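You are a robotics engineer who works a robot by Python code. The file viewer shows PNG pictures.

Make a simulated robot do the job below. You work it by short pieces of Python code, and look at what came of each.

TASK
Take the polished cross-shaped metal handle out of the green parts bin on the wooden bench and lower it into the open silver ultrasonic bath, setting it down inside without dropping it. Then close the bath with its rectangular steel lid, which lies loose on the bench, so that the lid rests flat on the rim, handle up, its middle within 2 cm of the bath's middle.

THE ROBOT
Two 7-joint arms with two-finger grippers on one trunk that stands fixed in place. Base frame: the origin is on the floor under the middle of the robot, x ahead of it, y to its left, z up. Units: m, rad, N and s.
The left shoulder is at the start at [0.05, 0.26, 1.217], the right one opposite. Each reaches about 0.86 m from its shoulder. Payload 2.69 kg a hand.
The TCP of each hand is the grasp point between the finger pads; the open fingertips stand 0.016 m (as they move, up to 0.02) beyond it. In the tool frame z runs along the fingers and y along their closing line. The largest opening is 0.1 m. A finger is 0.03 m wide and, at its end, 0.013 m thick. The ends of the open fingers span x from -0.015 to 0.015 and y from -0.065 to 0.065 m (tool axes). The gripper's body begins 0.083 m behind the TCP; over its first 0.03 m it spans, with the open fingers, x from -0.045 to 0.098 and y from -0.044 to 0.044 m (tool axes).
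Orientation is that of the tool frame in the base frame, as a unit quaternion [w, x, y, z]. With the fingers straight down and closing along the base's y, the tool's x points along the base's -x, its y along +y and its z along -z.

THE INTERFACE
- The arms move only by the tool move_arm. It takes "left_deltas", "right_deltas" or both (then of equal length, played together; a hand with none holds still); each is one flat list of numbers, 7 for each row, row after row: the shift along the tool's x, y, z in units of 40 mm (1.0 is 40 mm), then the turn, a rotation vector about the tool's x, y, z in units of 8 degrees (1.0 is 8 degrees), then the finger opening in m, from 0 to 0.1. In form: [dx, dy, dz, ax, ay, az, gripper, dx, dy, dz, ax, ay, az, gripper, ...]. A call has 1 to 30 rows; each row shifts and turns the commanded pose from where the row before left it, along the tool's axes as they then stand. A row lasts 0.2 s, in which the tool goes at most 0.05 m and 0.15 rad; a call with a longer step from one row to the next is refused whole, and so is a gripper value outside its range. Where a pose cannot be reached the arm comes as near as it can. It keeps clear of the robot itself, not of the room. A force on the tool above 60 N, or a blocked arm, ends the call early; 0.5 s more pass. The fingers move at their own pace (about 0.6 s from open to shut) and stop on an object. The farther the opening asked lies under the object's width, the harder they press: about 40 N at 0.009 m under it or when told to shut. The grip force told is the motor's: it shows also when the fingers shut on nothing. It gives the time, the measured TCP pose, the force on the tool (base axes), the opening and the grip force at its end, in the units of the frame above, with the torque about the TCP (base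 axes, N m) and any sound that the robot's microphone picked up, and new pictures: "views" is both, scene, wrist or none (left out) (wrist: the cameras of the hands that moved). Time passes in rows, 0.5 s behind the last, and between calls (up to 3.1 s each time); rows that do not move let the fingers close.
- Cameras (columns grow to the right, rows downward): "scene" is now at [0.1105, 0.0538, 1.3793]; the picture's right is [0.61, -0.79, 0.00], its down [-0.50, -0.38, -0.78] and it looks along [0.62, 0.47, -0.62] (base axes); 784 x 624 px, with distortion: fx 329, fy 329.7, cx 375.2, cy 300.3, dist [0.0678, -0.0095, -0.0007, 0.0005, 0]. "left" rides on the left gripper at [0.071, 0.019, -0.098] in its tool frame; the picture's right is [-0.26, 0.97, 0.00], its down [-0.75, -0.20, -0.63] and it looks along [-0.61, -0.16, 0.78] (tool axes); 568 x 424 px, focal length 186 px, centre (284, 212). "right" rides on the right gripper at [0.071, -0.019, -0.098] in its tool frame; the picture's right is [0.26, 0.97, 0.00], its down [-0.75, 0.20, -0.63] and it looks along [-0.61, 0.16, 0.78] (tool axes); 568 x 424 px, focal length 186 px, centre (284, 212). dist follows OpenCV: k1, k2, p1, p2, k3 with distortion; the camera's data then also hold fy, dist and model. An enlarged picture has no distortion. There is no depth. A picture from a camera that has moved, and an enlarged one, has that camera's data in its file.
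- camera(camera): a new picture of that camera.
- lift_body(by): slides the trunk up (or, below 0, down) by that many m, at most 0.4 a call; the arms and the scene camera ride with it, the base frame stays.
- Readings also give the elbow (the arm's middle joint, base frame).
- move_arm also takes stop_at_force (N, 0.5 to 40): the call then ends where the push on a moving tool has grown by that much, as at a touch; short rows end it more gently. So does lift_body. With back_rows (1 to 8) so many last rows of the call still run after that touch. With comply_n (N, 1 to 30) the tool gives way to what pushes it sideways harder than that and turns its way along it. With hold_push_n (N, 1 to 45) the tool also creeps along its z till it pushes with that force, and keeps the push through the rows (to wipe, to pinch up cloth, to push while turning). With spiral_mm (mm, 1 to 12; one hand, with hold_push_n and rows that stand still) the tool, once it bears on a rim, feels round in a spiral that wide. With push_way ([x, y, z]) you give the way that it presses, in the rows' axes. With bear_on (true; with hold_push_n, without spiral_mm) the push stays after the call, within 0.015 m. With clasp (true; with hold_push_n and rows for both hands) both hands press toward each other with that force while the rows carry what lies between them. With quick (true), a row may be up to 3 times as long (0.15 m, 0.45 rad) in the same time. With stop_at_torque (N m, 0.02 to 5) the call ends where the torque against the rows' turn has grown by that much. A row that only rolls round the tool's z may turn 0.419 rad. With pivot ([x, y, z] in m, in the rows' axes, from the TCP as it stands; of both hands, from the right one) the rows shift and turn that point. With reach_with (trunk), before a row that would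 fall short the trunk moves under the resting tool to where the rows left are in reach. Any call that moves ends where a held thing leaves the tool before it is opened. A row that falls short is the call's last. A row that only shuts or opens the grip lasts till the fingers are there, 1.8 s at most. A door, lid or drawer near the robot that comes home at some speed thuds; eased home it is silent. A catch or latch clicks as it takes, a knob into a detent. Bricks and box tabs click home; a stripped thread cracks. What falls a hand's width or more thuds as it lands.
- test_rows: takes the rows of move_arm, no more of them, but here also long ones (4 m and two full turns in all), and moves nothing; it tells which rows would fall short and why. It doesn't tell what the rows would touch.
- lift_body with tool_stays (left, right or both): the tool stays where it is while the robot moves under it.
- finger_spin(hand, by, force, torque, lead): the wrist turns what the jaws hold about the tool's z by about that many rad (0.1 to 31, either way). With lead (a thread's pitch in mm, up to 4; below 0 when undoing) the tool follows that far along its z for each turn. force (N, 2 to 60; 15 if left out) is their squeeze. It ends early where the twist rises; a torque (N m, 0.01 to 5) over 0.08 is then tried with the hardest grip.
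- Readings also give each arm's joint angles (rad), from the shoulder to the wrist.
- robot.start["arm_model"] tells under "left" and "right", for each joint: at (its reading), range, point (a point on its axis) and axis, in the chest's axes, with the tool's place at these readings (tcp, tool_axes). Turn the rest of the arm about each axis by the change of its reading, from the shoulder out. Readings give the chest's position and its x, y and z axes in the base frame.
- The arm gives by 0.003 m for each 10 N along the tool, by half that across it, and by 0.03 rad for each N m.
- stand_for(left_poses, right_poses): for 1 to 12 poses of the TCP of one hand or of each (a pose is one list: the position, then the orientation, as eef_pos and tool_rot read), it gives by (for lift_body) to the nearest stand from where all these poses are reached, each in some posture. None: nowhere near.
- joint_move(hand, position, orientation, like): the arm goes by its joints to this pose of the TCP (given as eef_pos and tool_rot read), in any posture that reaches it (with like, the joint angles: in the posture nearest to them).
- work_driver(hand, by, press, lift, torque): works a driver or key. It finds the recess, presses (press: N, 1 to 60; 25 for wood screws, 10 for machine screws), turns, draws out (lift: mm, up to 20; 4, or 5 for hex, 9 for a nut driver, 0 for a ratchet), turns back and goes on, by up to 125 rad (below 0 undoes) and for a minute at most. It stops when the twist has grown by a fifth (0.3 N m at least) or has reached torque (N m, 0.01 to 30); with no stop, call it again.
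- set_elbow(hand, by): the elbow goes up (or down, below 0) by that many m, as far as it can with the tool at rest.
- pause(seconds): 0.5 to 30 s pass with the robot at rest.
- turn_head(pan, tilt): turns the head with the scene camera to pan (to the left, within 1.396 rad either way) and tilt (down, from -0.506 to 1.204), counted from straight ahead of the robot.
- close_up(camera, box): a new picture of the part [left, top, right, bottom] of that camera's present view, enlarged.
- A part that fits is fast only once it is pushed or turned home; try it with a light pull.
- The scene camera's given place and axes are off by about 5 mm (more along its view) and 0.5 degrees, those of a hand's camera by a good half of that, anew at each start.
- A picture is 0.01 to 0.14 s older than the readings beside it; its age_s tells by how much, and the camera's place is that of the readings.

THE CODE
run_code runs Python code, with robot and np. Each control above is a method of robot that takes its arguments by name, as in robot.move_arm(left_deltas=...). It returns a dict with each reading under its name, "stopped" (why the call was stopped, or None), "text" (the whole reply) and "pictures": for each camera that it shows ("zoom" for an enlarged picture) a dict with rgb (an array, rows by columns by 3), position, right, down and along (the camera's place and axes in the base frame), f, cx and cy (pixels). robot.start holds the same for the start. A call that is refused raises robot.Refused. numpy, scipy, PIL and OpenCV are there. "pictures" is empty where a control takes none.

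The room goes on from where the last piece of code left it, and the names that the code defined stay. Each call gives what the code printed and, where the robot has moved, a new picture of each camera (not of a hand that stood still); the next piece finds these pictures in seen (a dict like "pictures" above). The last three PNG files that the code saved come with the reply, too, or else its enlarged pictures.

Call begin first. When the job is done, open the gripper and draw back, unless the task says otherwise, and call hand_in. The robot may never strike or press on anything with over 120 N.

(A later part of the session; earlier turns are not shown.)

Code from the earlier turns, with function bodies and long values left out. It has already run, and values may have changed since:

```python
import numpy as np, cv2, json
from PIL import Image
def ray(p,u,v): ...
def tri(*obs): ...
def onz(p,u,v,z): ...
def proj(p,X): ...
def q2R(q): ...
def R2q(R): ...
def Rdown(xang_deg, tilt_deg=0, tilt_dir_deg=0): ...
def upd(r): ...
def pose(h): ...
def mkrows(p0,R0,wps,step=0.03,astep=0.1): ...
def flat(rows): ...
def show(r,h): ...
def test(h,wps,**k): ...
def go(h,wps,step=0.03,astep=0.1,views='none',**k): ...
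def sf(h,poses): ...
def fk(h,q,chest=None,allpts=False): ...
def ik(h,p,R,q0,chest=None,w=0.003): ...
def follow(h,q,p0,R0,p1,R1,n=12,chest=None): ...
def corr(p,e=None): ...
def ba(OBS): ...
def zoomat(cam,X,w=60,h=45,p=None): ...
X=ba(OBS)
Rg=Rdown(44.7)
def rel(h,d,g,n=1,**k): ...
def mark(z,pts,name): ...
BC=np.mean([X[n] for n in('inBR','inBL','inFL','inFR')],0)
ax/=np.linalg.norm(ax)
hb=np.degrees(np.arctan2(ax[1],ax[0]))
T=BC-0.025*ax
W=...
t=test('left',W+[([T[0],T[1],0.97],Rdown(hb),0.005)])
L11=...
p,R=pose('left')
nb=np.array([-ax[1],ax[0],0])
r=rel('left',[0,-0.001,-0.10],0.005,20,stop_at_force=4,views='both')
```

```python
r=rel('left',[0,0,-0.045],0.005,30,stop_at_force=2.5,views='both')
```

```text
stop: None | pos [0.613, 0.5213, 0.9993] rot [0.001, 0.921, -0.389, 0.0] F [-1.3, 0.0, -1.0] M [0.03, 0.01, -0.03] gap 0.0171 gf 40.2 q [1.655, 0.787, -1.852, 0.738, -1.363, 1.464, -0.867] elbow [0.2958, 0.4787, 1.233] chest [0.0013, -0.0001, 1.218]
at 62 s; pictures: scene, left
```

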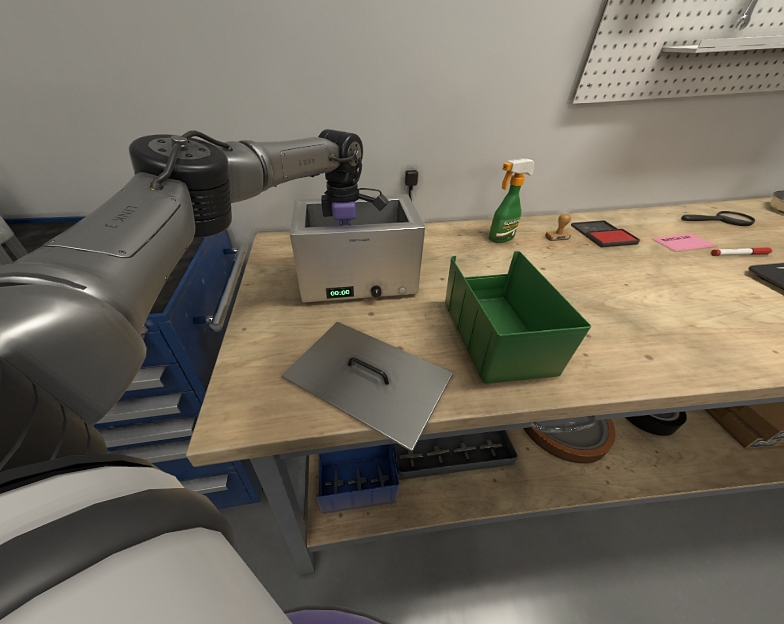

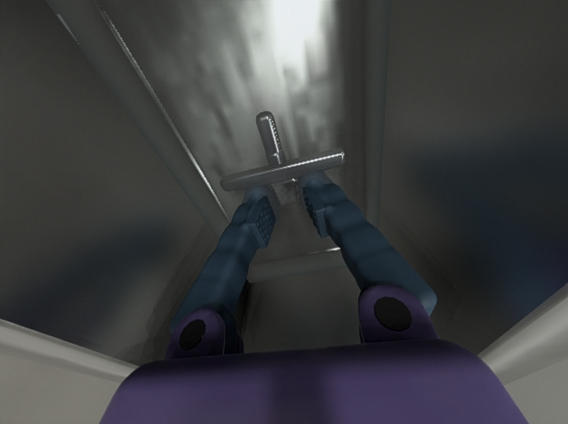

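```python
a=robot.close_up(camera='scene',box=[280,150,440,270])
r=rel('left',[0,0,-0.025],0.005,25,stop_at_force=2.5,views='both')
a=robot.close_up(camera='scene',box=[280,150,440,270])
```

```text
stop: stopped in row 21 (left hand): the force on the tool changed by as much as was asked; the commanded pose now lies on the row's line, as far along as the tool got | pos [0.6121, 0.5226, 0.9791] rot [0.001, 0.921, -0.389, 0.0] F [-0.1, 0.2, 0.1] M [0.03, 0.03, 0.01] gap 0.0171 gf 39.7 q [1.618, 0.784, -1.848, 0.73, -1.361, 1.431, -0.873] elbow [0.2976, 0.4806, 1.2206] chest [0.0012, -0.0002, 1.218]
at 67 s; pictures: scene, left, 123_zoom.png, 125_zoom.png
```

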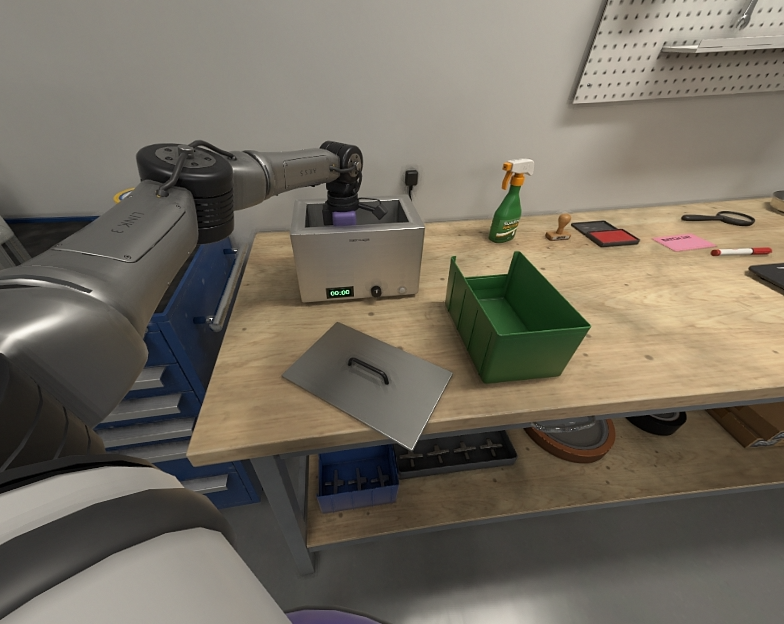

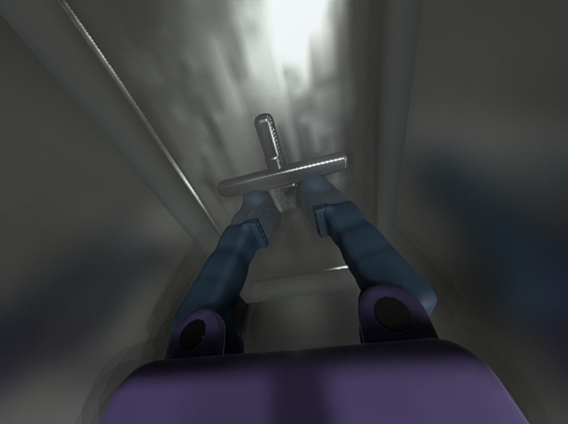

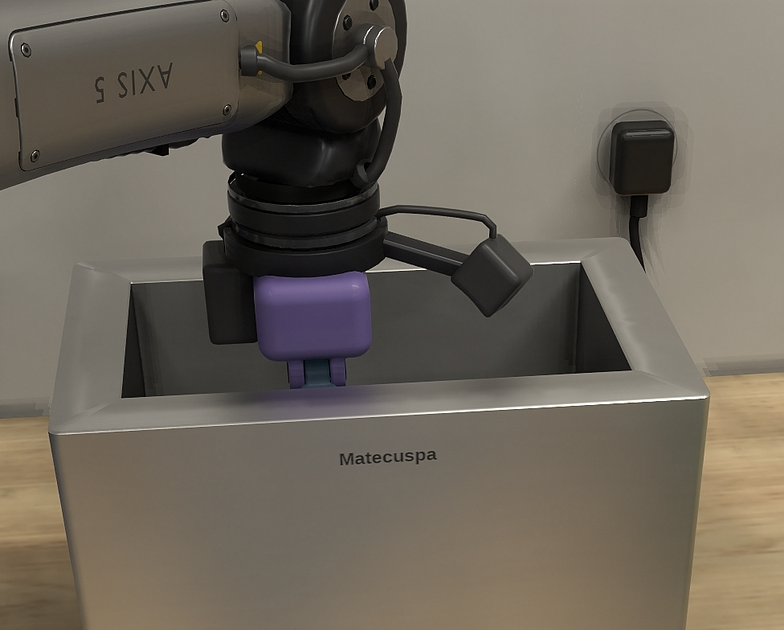

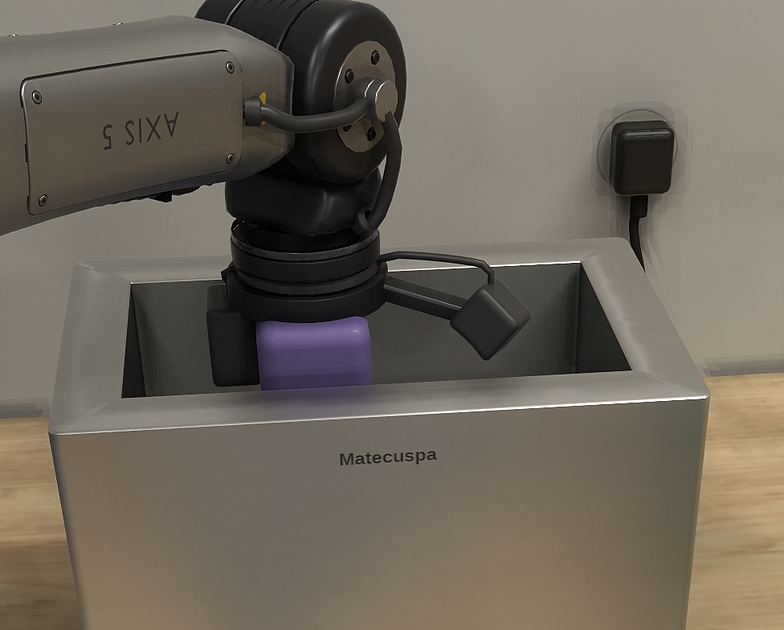

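```python
z20=robot.close_up(camera='left',box=[200,108,360,228])['pictures']['zoom']
r=upd(robot.pause(seconds=1.5));show(r,'left')
r=rel('left',[0,0,-0.001],0.005,2)
r=upd(robot.pause(seconds=1));show(r,'left')
z21=robot.close_up(camera='left',box=[200,108,360,228])['pictures']['zoom']
```

```text
stop: None | pos [0.6121, 0.5226, 0.9791] rot [0.001, 0.921, -0.389, 0.0] F [0.4, -0.6, 0.6] M [0.01, 0.0, -0.04] gap 0.0171 gf 39.5 q [1.618, 0.784, -1.848, 0.73, -1.361, 1.431, -0.873] elbow [0.2976, 0.4806, 1.2206] chest [0.0013, -0.0002, 1.218]
stop: None | pos [0.615, 0.5209, 0.9792] rot [0.001, 0.921, -0.389, 0.001] F [-0.5, 1.4, 1.5] M [0.01, 0.02, 0.02] gap 0.0171 gf 39.7 q [1.616, 0.782, -1.848, 0.726, -1.36, 1.429, -0.874] elbow [0.3, 0.4816, 1.2262] chest [0.0009, -0.0003, 1.2181]
stop: None | pos [0.615, 0.5208, 0.9792] rot [0.001, 0.921, -0.389, 0.003] F [-0.1, 0.5, 2.3] M [-0.06, -0.04, 0.02] gap 0.0171 gf 40.2 q [1.616, 0.782, -1.847, 0.726, -1.36, 1.429, -0.874] elbow [0.3, 0.4816, 1.2262] chest [0.001, -0.0003, 1.218]
at 70 s; pictures: scene, 127_zoom.png, 131_zoom.png
```

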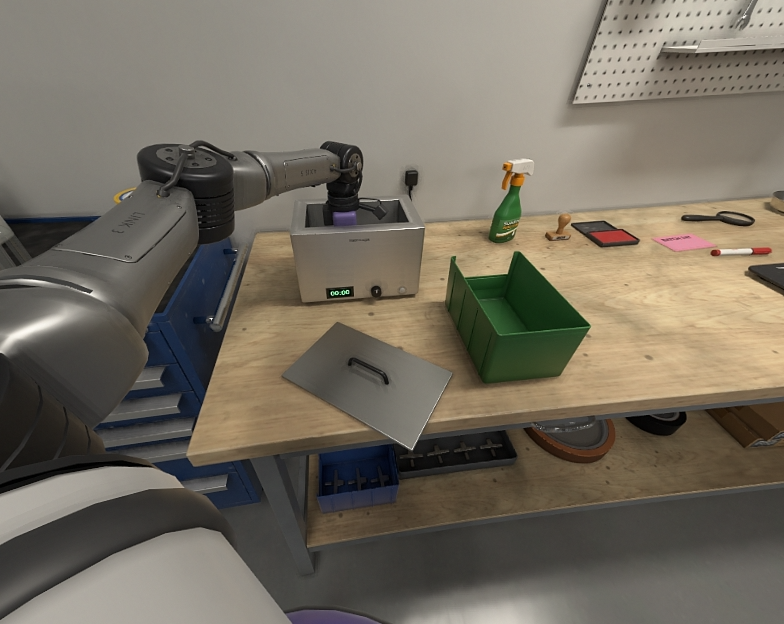

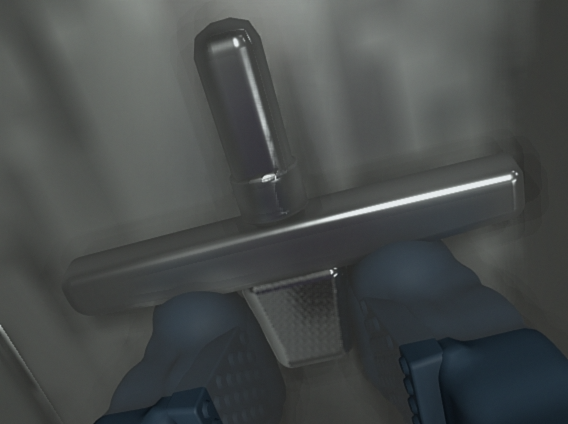

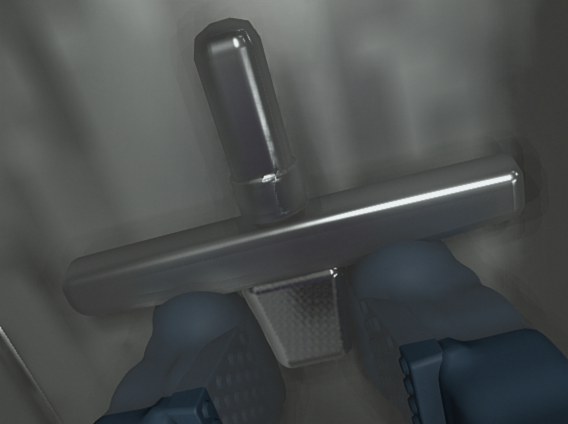

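```python
r=rel('left',[0,0,0.0008],0.022,2)
r=rel('left',[0,0,0.0],0.03,3)
r=rel('left',[0,0,0.03],0.03,10,stop_at_force=5,views='wrist')
z22=robot.close_up(camera='left',box=[180,80,380,230])['pictures']['zoom']
```

```text
stop: None | pos [0.6149, 0.5209, 0.9789] rot [0.001, 0.921, -0.389, 0.003] F [-0.4, 0.8, 0.9] M [0.04, -0.06, -0.03] gap 0.0215 gf 0.0 q [1.616, 0.784, -1.848, 0.728, -1.36, 1.429, -0.873] elbow [0.2986, 0.4781, 1.2249] chest [0.0011, -0.0003, 1.218]
stop: None | pos [0.6147, 0.5211, 0.9794] rot [0.0, 0.922, -0.388, 0.003] F [0.0, 1.0, 1.2] M [0.01, 0.03, -0.02] gap 0.0296 gf 0.1 q [1.616, 0.784, -1.848, 0.73, -1.361, 1.429, -0.873] elbow [0.2986, 0.4781, 1.2249] chest [0.0011, -0.0003, 1.218]
stop: None | pos [0.6153, 0.5214, 1.0089] rot [0.001, 0.921, -0.389, 0.003] F [0.3, 0.6, -0.2] M [0.02, -0.03, 0.02] gap 0.0296 gf 0.0 q [1.667, 0.785, -1.841, 0.731, -1.37, 1.484, -0.871] elbow [0.2949, 0.4807, 1.2361] chest [0.0012, -0.0002, 1.218]
at 74 s; pictures: scene, left, 136_zoom.png
```

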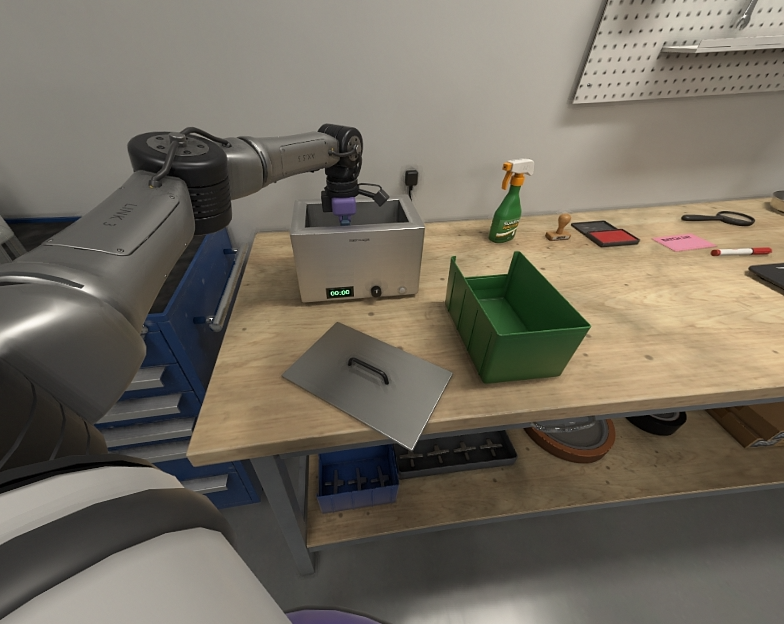

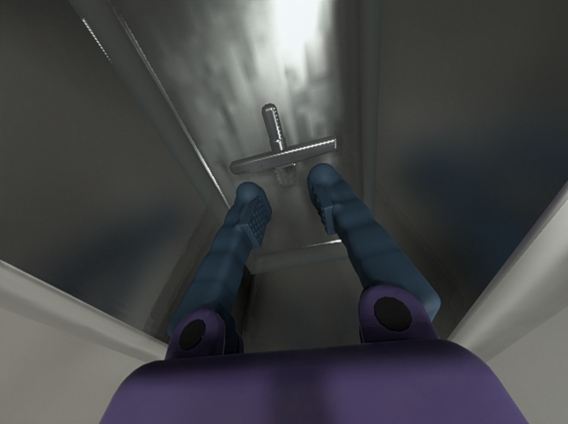

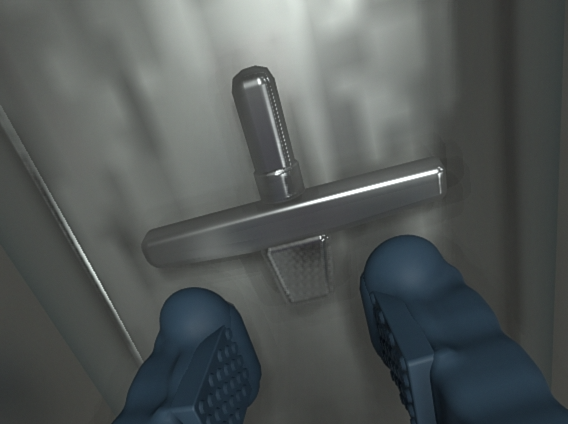

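```python
r=rel('left',[0,0,0.06],0.03,12,stop_at_force=6)
r=rel('left',[0,0,0.075],0.03,6,views='wrist')
L12=r['pictures']['left'];L12['cam']='left';Image.fromarray(L12['rgb']).save('bath_after.png')
LC=np.mean([X[n] for n in('lidN','lidR','lidF','lidL')],0)
la=X['lidN']+X['lidR']-X['lidF']-X['lidL'];la[2]=0;la/=np.linalg.norm(la);hl=np.degrees(np.arctan2(la[1],la[0]));print(LC,hl)
W=[([0.46,0.36,1.15],Rdown(hl+10),0.05),([LC[0],LC[1],1.1],Rdown(hl),0.05),([LC[0],LC[1],1.03],Rdown(hl),0.05)]
t=test('left',W+[([LC[0],LC[1],0.925],Rdown(hl),0.05)])
if 'every row' in t['text']:
    r=go('left',W,step=0.025,views='both')
    L13=r['pictures']['left'];L13['cam']='left'
    z23=zoomat('left',LC+[0,0,0.015],80,60,L13)
```

```text
stop: None | pos [0.6128, 0.5227, 1.0708] rot [0.001, 0.921, -0.389, 0.003] F [0.0, -1.0, 0.5] M [0.0, 0.0, 0.0] gap 0.0296 gf 0.0 q [1.768, 0.775, -1.827, 0.709, -1.384, 1.597, -0.881] elbow [0.2926, 0.4755, 1.2619] chest [0.0012, -0.0002, 1.218]
stop: None | pos [0.6148, 0.5222, 1.1459] rot [0.001, 0.921, -0.389, 0.003] F [-0.2, 0.0, -0.3] M [0.02, 0.02, 0.01] gap 0.0296 gf 0.1 q [1.873, 0.696, -1.813, 0.562, -1.403, 1.737, -0.946] elbow [0.3044, 0.4564, 1.2909] chest [0.0011, -0.0002, 1.218]
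[0.4122 0.2995 0.9053] -83.96309763810473
19 every row is in reach
stop: None | pos [0.4095, 0.2993, 1.0288] rot [0.0, 0.743, -0.669, -0.004] F [-0.1, -0.1, 0.5] M [0.0, -0.01, 0.01] gap 0.0496 gf 0.1 q [1.862, 1.107, -1.868, 2.082, -1.473, 1.485, -0.515] elbow [0.2088, 0.5461, 1.2599] chest [0.0013, -0.0001, 1.2185]
at 82 s; pictures: scene, left, bath_after.png
```

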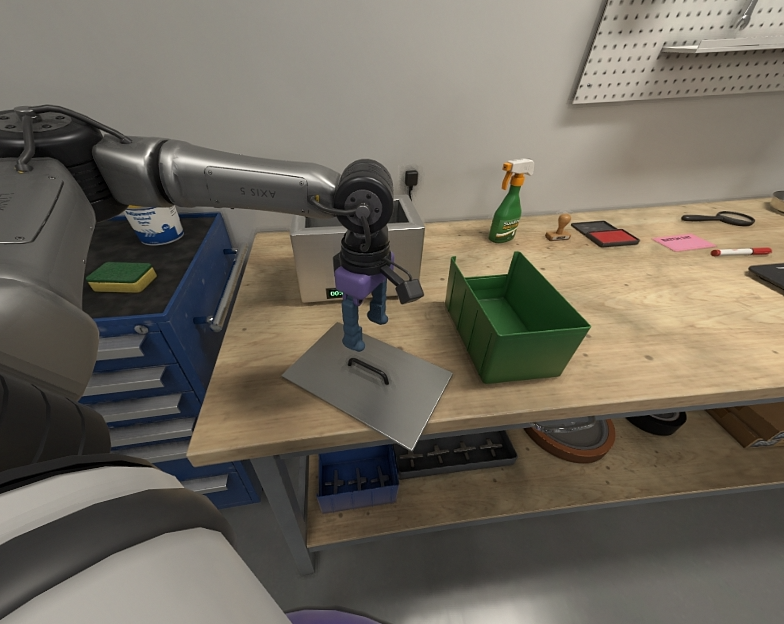

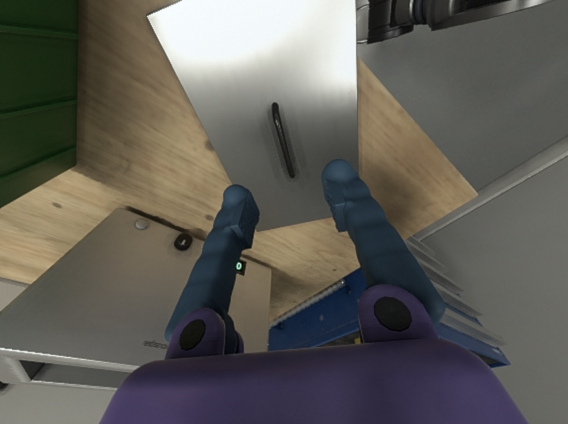

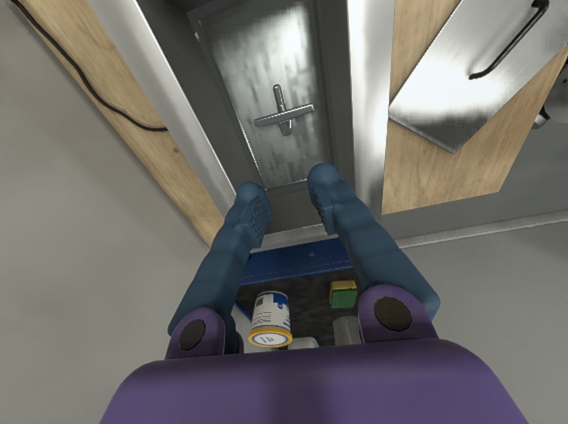

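```python
z24=zoomat('scene',LC+[0,0,0.012],35,28)
z23=zoomat('left',LC+[0,0,0.015],80,60,L13)
z25=zoomat('right',LC+[0,0,0.015],32,24)
for z in (z24,z23,z25):
    print([proj(corr(z),LC+la*s+[0,0,h]).round(0) for s,h in((0.04,0),(-0.04,0),(0,0.025))])
```

```text
[array([614., 477.]), array([196., 273.]), array([397., 270.])]
[array([248.,  64.]), array([312., 302.]), array([285., 225.])]
[array([201., 118.]), array([305., 245.]), array([307., 246.])]
at 82 s; pictures: 145_zoom.png, 146_zoom.png, 148_zoom.png
```

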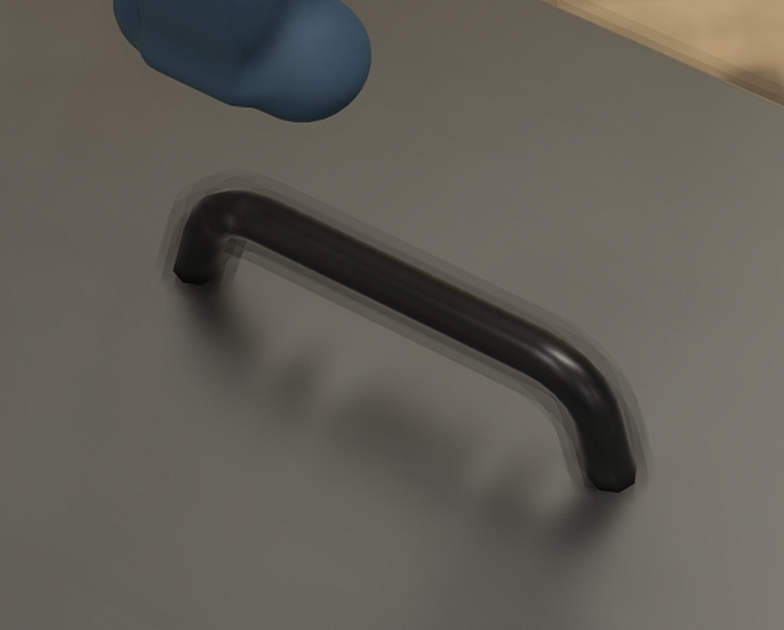

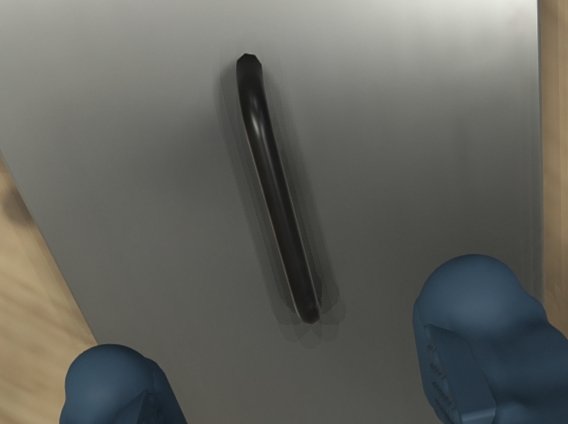

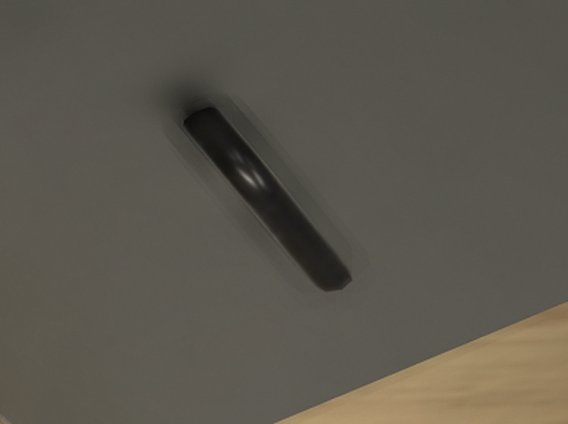

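```python
r=go('left',[([LC[0]-0.001,LC[1],0.97],Rdown(hl),0.04)],step=0.015)
p,R=pose('left')
r=rel('left',np.array([LC[0],LC[1],0.932])-p,0.04,10,stop_at_force=4,views='both')
z26=robot.close_up(camera='left',box=[190,90,390,240])['pictures']['zoom']
z27=zoomat('scene',LC+[0,0,0.025],45,36)
p,R=pose('left');print(R.T@(LC-p))
```

```text
stop: None | pos [0.4117, 0.299, 0.97] rot [0.001, 0.742, -0.67, 0.001] F [0.3, 0.6, 0.3] M [0.0, 0.02, 0.0] gap 0.04 gf 0.1 q [1.74, 1.1, -1.913, 2.07, -1.592, 1.367, -0.51] elbow [0.2156, 0.5448, 1.2393] chest [0.0012, -0.0002, 1.2184]
stop: None | pos [0.4143, 0.2991, 0.9325] rot [0.001, 0.742, -0.67, 0.001] F [-0.4, -0.2, -0.5] M [0.01, 0.0, -0.03] gap 0.04 gf 0.0 q [1.703, 1.073, -1.983, 2.042, -1.648, 1.279, -0.501] elbow [0.2227, 0.5421, 1.2298] chest [0.0005, -0.0004, 1.2158]
[-0.0007  0.0021  0.0272]
at 86 s; pictures: scene, left, 151_zoom.png, 153_zoom.png
```

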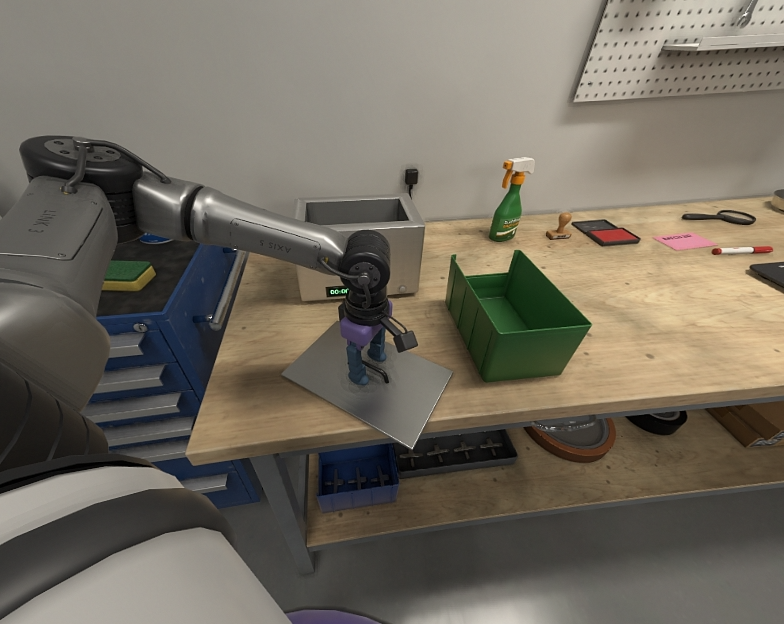

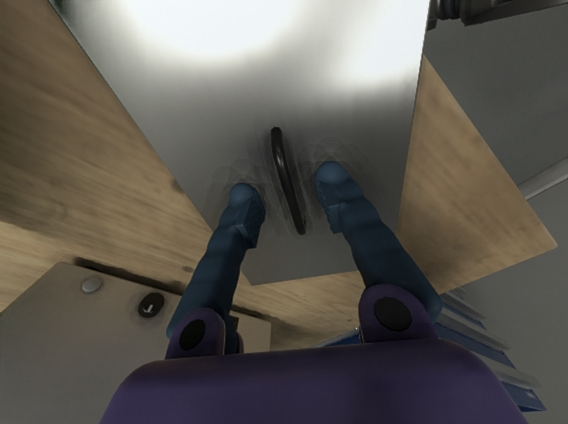

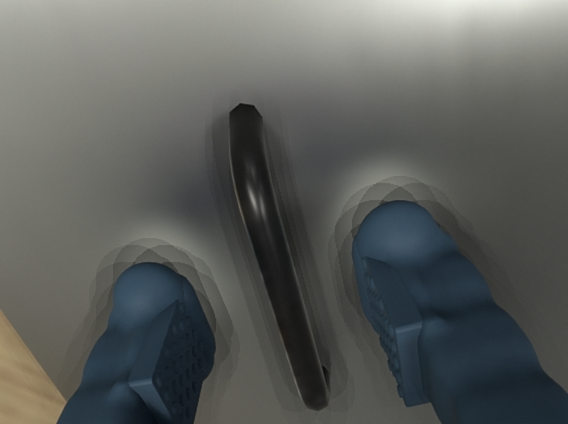

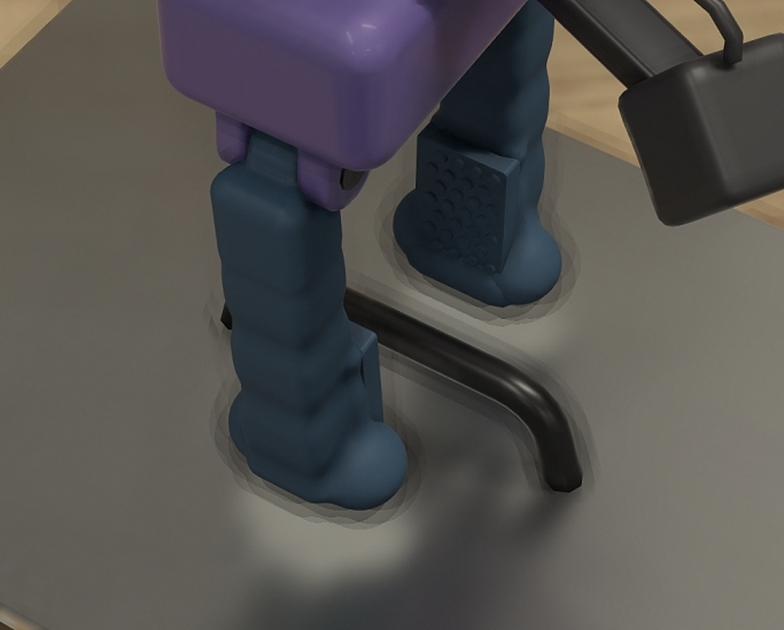

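```python
r=rel('left',[-0.0008,0,0],0.02,2)
r=rel('left',[0,0,0],0.0,4)
r=upd(robot.pause(seconds=0.5));show(r,'left')
pg,Rgl=pose('left')
r=rel('left',[0,0,0.015],0.0,6,views='both')
r=upd(robot.pause(seconds=1.5));show(r,'left')
z28=robot.close_up(camera='left',box=[190,90,390,240])['pictures']['zoom']
z29=zoomat('scene',LC+[0,0,0.025],110,88)
```

```text
stop: None | pos [0.4124, 0.3012, 0.932] rot [0.001, 0.742, -0.67, 0.001] F [-0.2, 0.0, 0.0] M [0.02, 0.01, -0.03] gap 0.0196 gf 0.1 q [1.703, 1.077, -1.983, 2.044, -1.649, 1.279, -0.503] elbow [0.2205, 0.5429, 1.2281] chest [0.0005, -0.0004, 1.2158]
stop: None | pos [0.4124, 0.3011, 0.9314] rot [0.001, 0.742, -0.67, 0.001] F [0.0, -0.3, -0.1] M [0.02, 0.02, 0.0] gap 0.0 gf 35.0 q [1.703, 1.077, -1.983, 2.044, -1.649, 1.278, -0.501] elbow [0.2205, 0.5429, 1.2281] chest [0.0006, -0.0003, 1.2158]
stop: None | pos [0.4124, 0.3011, 0.9314] rot [0.001, 0.742, -0.67, 0.001] F [0.0, 0.5, 0.9] M [-0.03, -0.01, -0.01] gap 0.0 gf 35.5 q [1.703, 1.077, -1.983, 2.044, -1.649, 1.278, -0.501] elbow [0.2205, 0.5429, 1.2281] chest [0.0006, -0.0003, 1.2158]
stop: None | pos [0.4118, 0.3013, 0.9469] rot [0.001, 0.742, -0.67, 0.001] F [-0.2, 0.6, -2.3] M [0.02, -0.01, -0.04] gap 0.0 gf 35.3 q [1.731, 1.087, -1.962, 2.058, -1.621, 1.314, -0.506] elbow [0.2163, 0.5436, 1.2366] chest [0.0006, -0.0004, 1.2158]
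stop: None | pos [0.4118, 0.3015, 0.9465] rot [0.001, 0.742, -0.67, 0.001] F [-0.2, 0.0, -1.3] M [-0.01, 0.01, 0.03] gap 0.0 gf 34.8 q [1.73, 1.087, -1.962, 2.058, -1.621, 1.314, -0.506] elbow [0.2163, 0.5436, 1.2366] chest [0.0006, -0.0003, 1.2158]
at 92 s; pictures: scene, left, 160_zoom.png, 162_zoom.png
```

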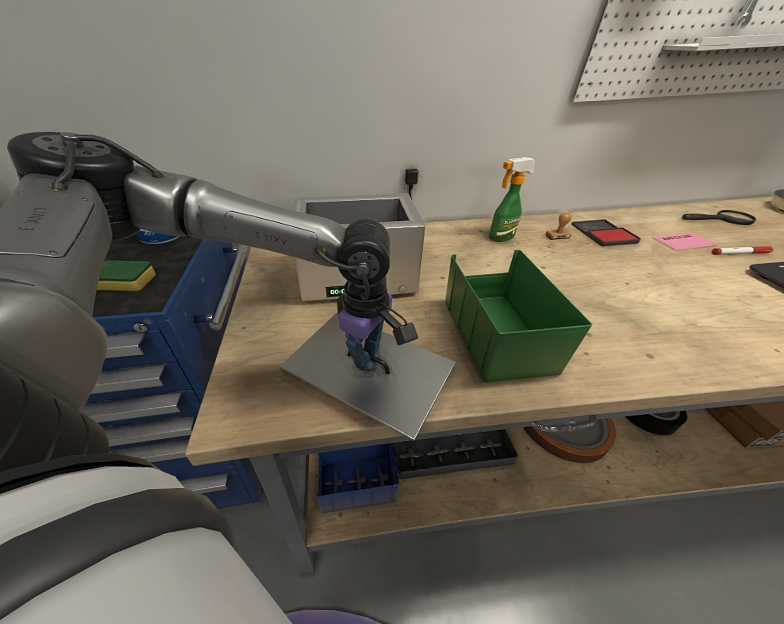

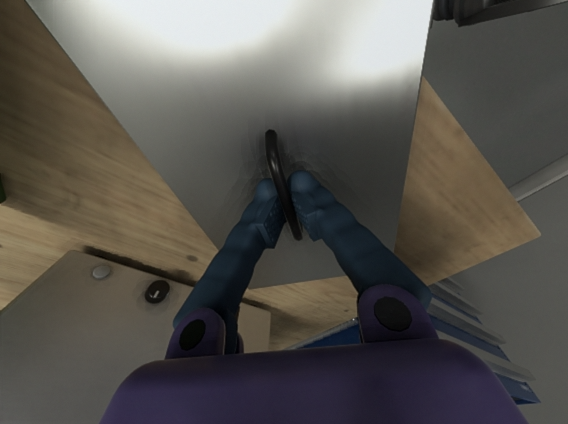

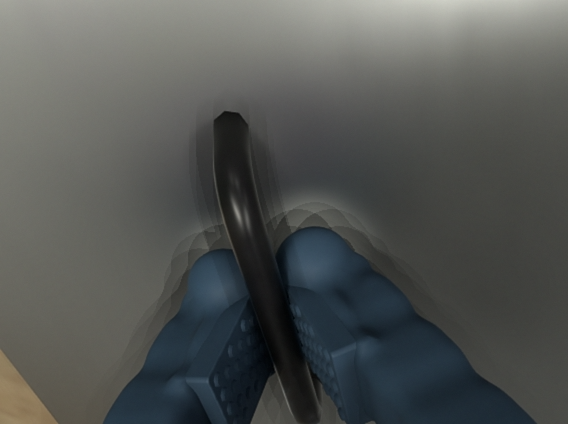

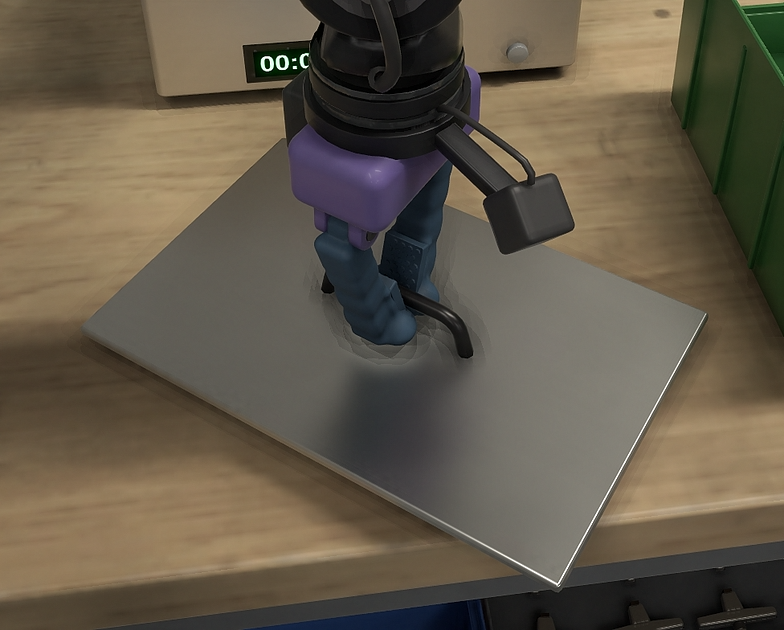

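```python
p,R=pose('left')
r=go('left',[([p[0],p[1],1.15],R,0.0)],step=0.012,views='both')
z30=zoomat('scene',[p[0],p[1],1.125],150,120)
z31=zoomat('right',[p[0],p[1],1.125],100,75)
p,R=pose('left')
corn=[p+R@(Rgl.T@(X[n]-pg)) for n in('lidN','lidR','lidF','lidL')]
mark(z30,corn,'a.png');mark(z31,corn,'b.png')
W=[([0.52,0.40,1.15],Rdown((hl+hb)/2),0),([BC[0],BC[1],1.135],Rdown(hb),0),([BC[0],BC[1],1.10],Rdown(hb),0)]
t=test('left',W)
```

```text
stop: None | pos [0.4121, 0.3007, 1.1509] rot [0.001, 0.742, -0.67, 0.001] F [1.4, 0.6, -1.8] M [0.04, -0.03, -0.01] gap 0.0 gf 34.6 q [2.079, 1.068, -1.737, 1.977, -1.236, 1.731, -0.552] elbow [0.2045, 0.5398, 1.2973] chest [0.0007, -0.0004, 1.2162]
13 every row is in reach
at 95 s; pictures: scene, left, a.png, b.png
```

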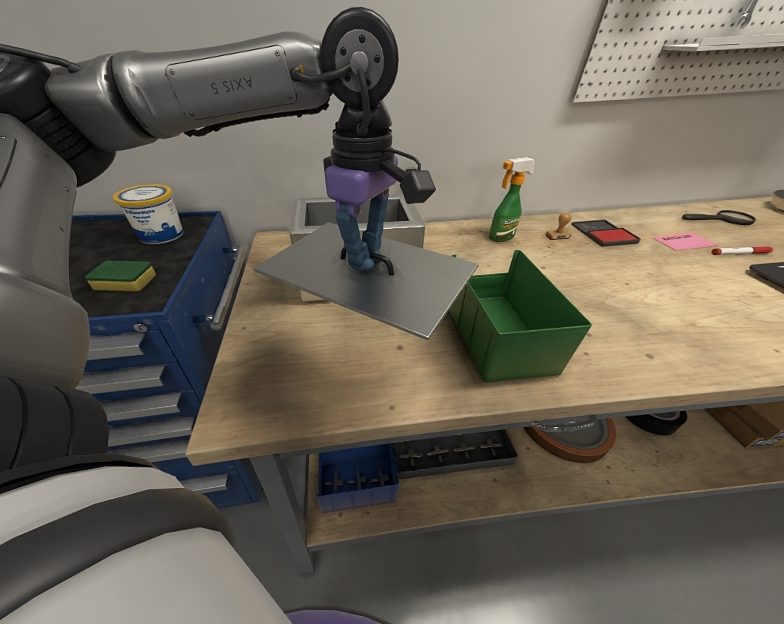

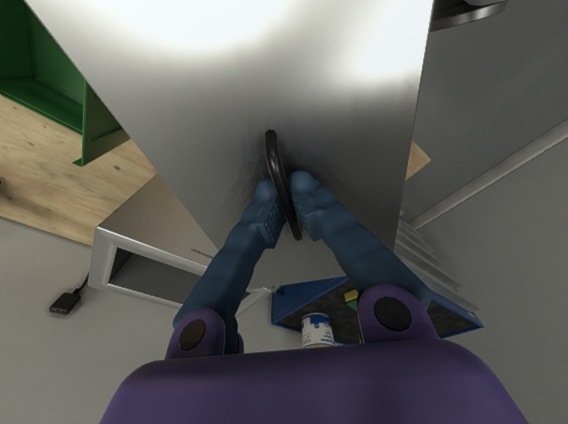

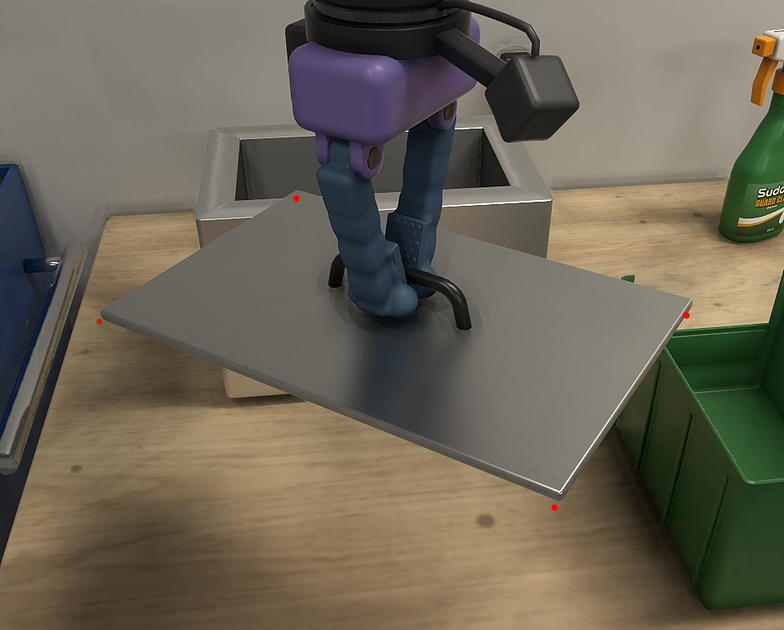

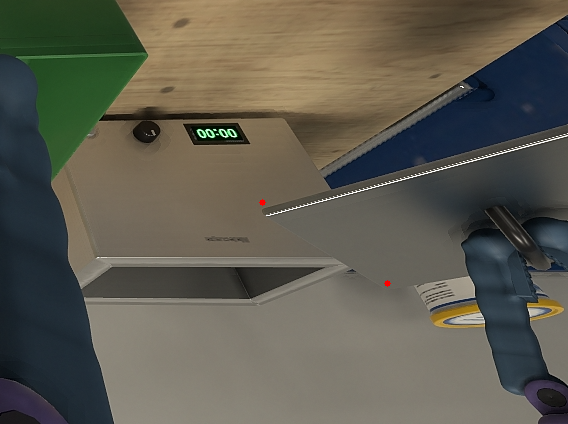

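```python
off=Rgl.T@(LC-pg);print(off)
Rb=Rdown(hb);TT=BC-Rb@off;print(TT)
W=[([0.52,0.40,1.15],Rdown((hl+hb)/2),0),([TT[0],TT[1],1.142],Rb,0),([TT[0],TT[1],1.132],Rb,0)]
r=go('left',W,step=0.012,astep=0.04,views='both')
z32=robot.close_up(camera='scene',box=[275,160,445,290])['pictures']['zoom'];z32['cam']='scene'
z33=zoomat('right',BC,70,52)
```

```text
[0.0015 0.0004 0.0261]
[0.6309 0.5046 1.1085]
stop: None | pos [0.6311, 0.5053, 1.1295] rot [0.002, 0.92, -0.391, 0.003] F [0.4, -0.3, -1.5] M [0.0, 0.0, -0.02] gap 0.0 gf 35.1 q [1.829, 0.628, -1.796, 0.485, -1.403, 1.719, -0.956] elbow [0.3194, 0.4381, 1.2876] chest [0.0004, 0.0012, 1.2172]
at 101 s; pictures: scene, left, 172_zoom.png, 174_zoom.png
```

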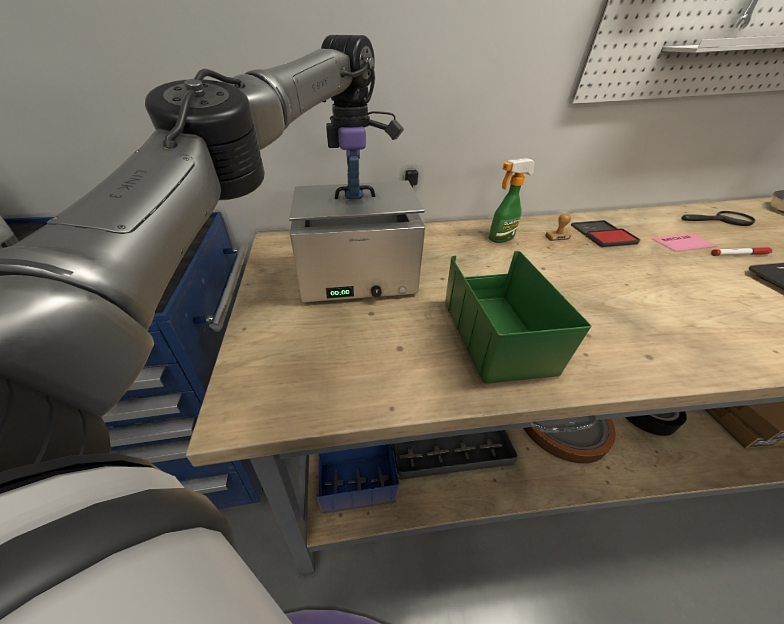

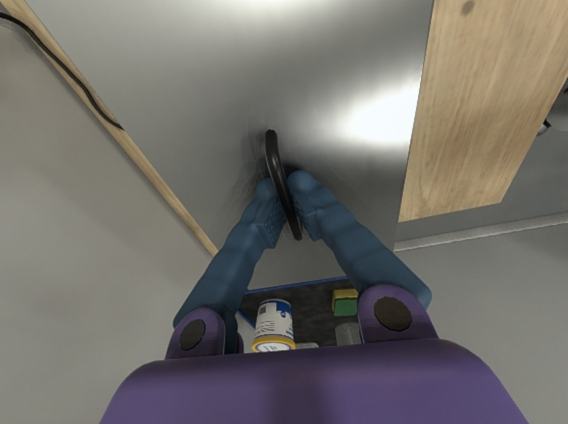

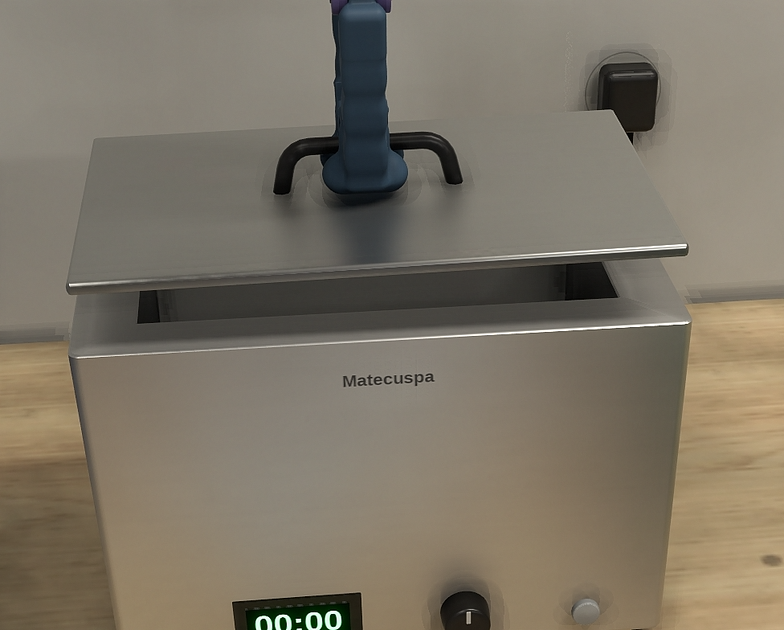

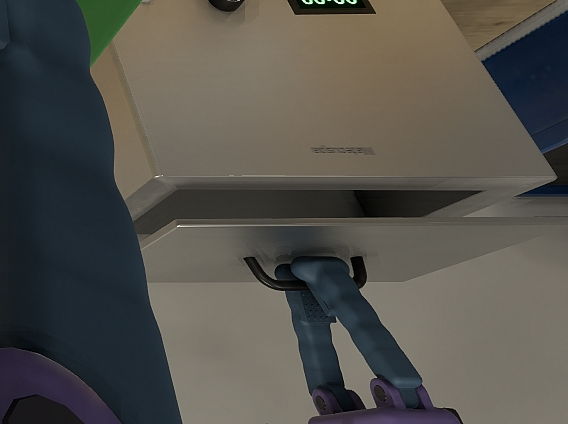

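```python
r=rel('left',[0.0003,-0.0005,-0.026],0.0,26,stop_at_force=3,views='both')
r=upd(robot.pause(seconds=1));show(r,'left')
z34=robot.close_up(camera='scene',box=[275,160,445,290])['pictures']['zoom'];z34['cam']='scene'
z35=zoomat('right',BC+[0,0,-0.01],80,60)
```

```text
stop: None | pos [0.6306, 0.506, 1.106] rot [0.002, 0.921, -0.391, 0.002] F [0.0, 0.2, -2.6] M [0.05, 0.02, -0.01] gap 0.0 gf 35.7 q [1.792, 0.656, -1.792, 0.538, -1.401, 1.676, -0.932] elbow [0.3196, 0.4432, 1.2775] chest [0.0006, 0.0008, 1.2171]
stop: None | pos [0.6307, 0.5058, 1.106] rot [0.002, 0.92, -0.391, 0.003] F [-0.1, 0.9, -2.3] M [0.01, 0.02, 0.02] gap 0.0 gf 35.4 q [1.792, 0.656, -1.792, 0.539, -1.401, 1.676, -0.932] elbow [0.3169, 0.4465, 1.2729] chest [0.0006, 0.0008, 1.2171]
at 108 s; pictures: scene, left, 178_zoom.png, 180_zoom.png
```

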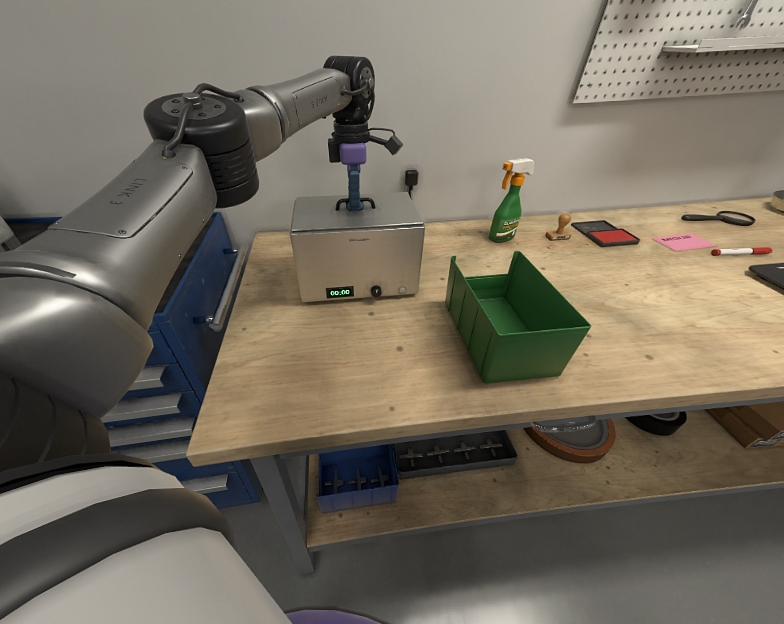

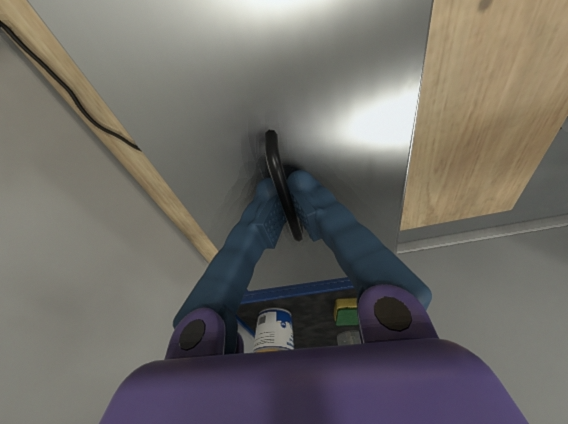

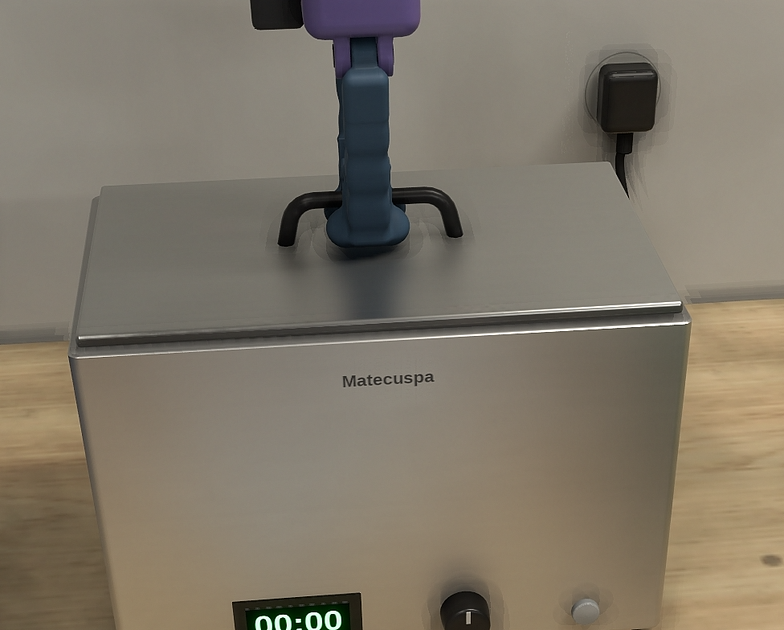

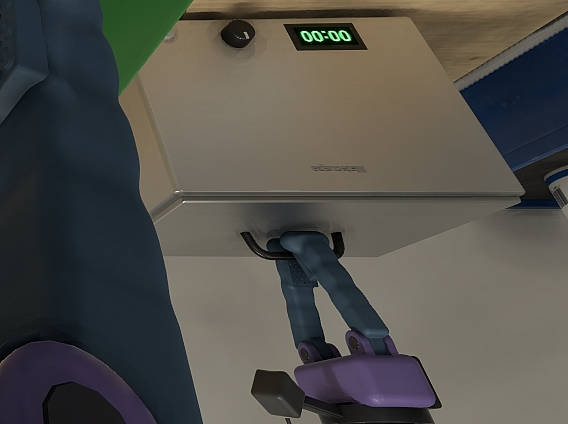

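```python
r=rel('left',[0,0,-0.006],0.0,12,stop_at_force=3)
r=upd(robot.pause(seconds=1));show(r,'left')
z34=robot.close_up(camera='scene',box=[275,160,445,290])['pictures']['zoom'];z34['cam']='scene'
```

```text
stop: stopped in row 9 (left hand): the held thing left the tool; the commanded pose is now the measured one | pos [0.6309, 0.5054, 1.1029] rot [0.002, 0.92, -0.391, 0.003] F [-0.6, 0.2, 0.8] M [-0.04, -0.01, 0.01] gap 0.0 gf 37.3 q [1.787, 0.663, -1.791, 0.548, -1.401, 1.669, -0.929] elbow [0.3175, 0.4473, 1.2752] chest [0.0004, 0.0007, 1.2171]
stop: None | pos [0.631, 0.5052, 1.1032] rot [0.002, 0.92, -0.391, 0.003] F [0.3, -0.9, -0.7] M [0.02, -0.01, 0.02] gap 0.0 gf 37.6 q [1.787, 0.661, -1.791, 0.548, -1.401, 1.669, -0.929] elbow [0.3175, 0.4473, 1.2752] chest [0.0004, 0.0007, 1.2172]
at 111 s; pictures: scene, left, 184_zoom.png
```

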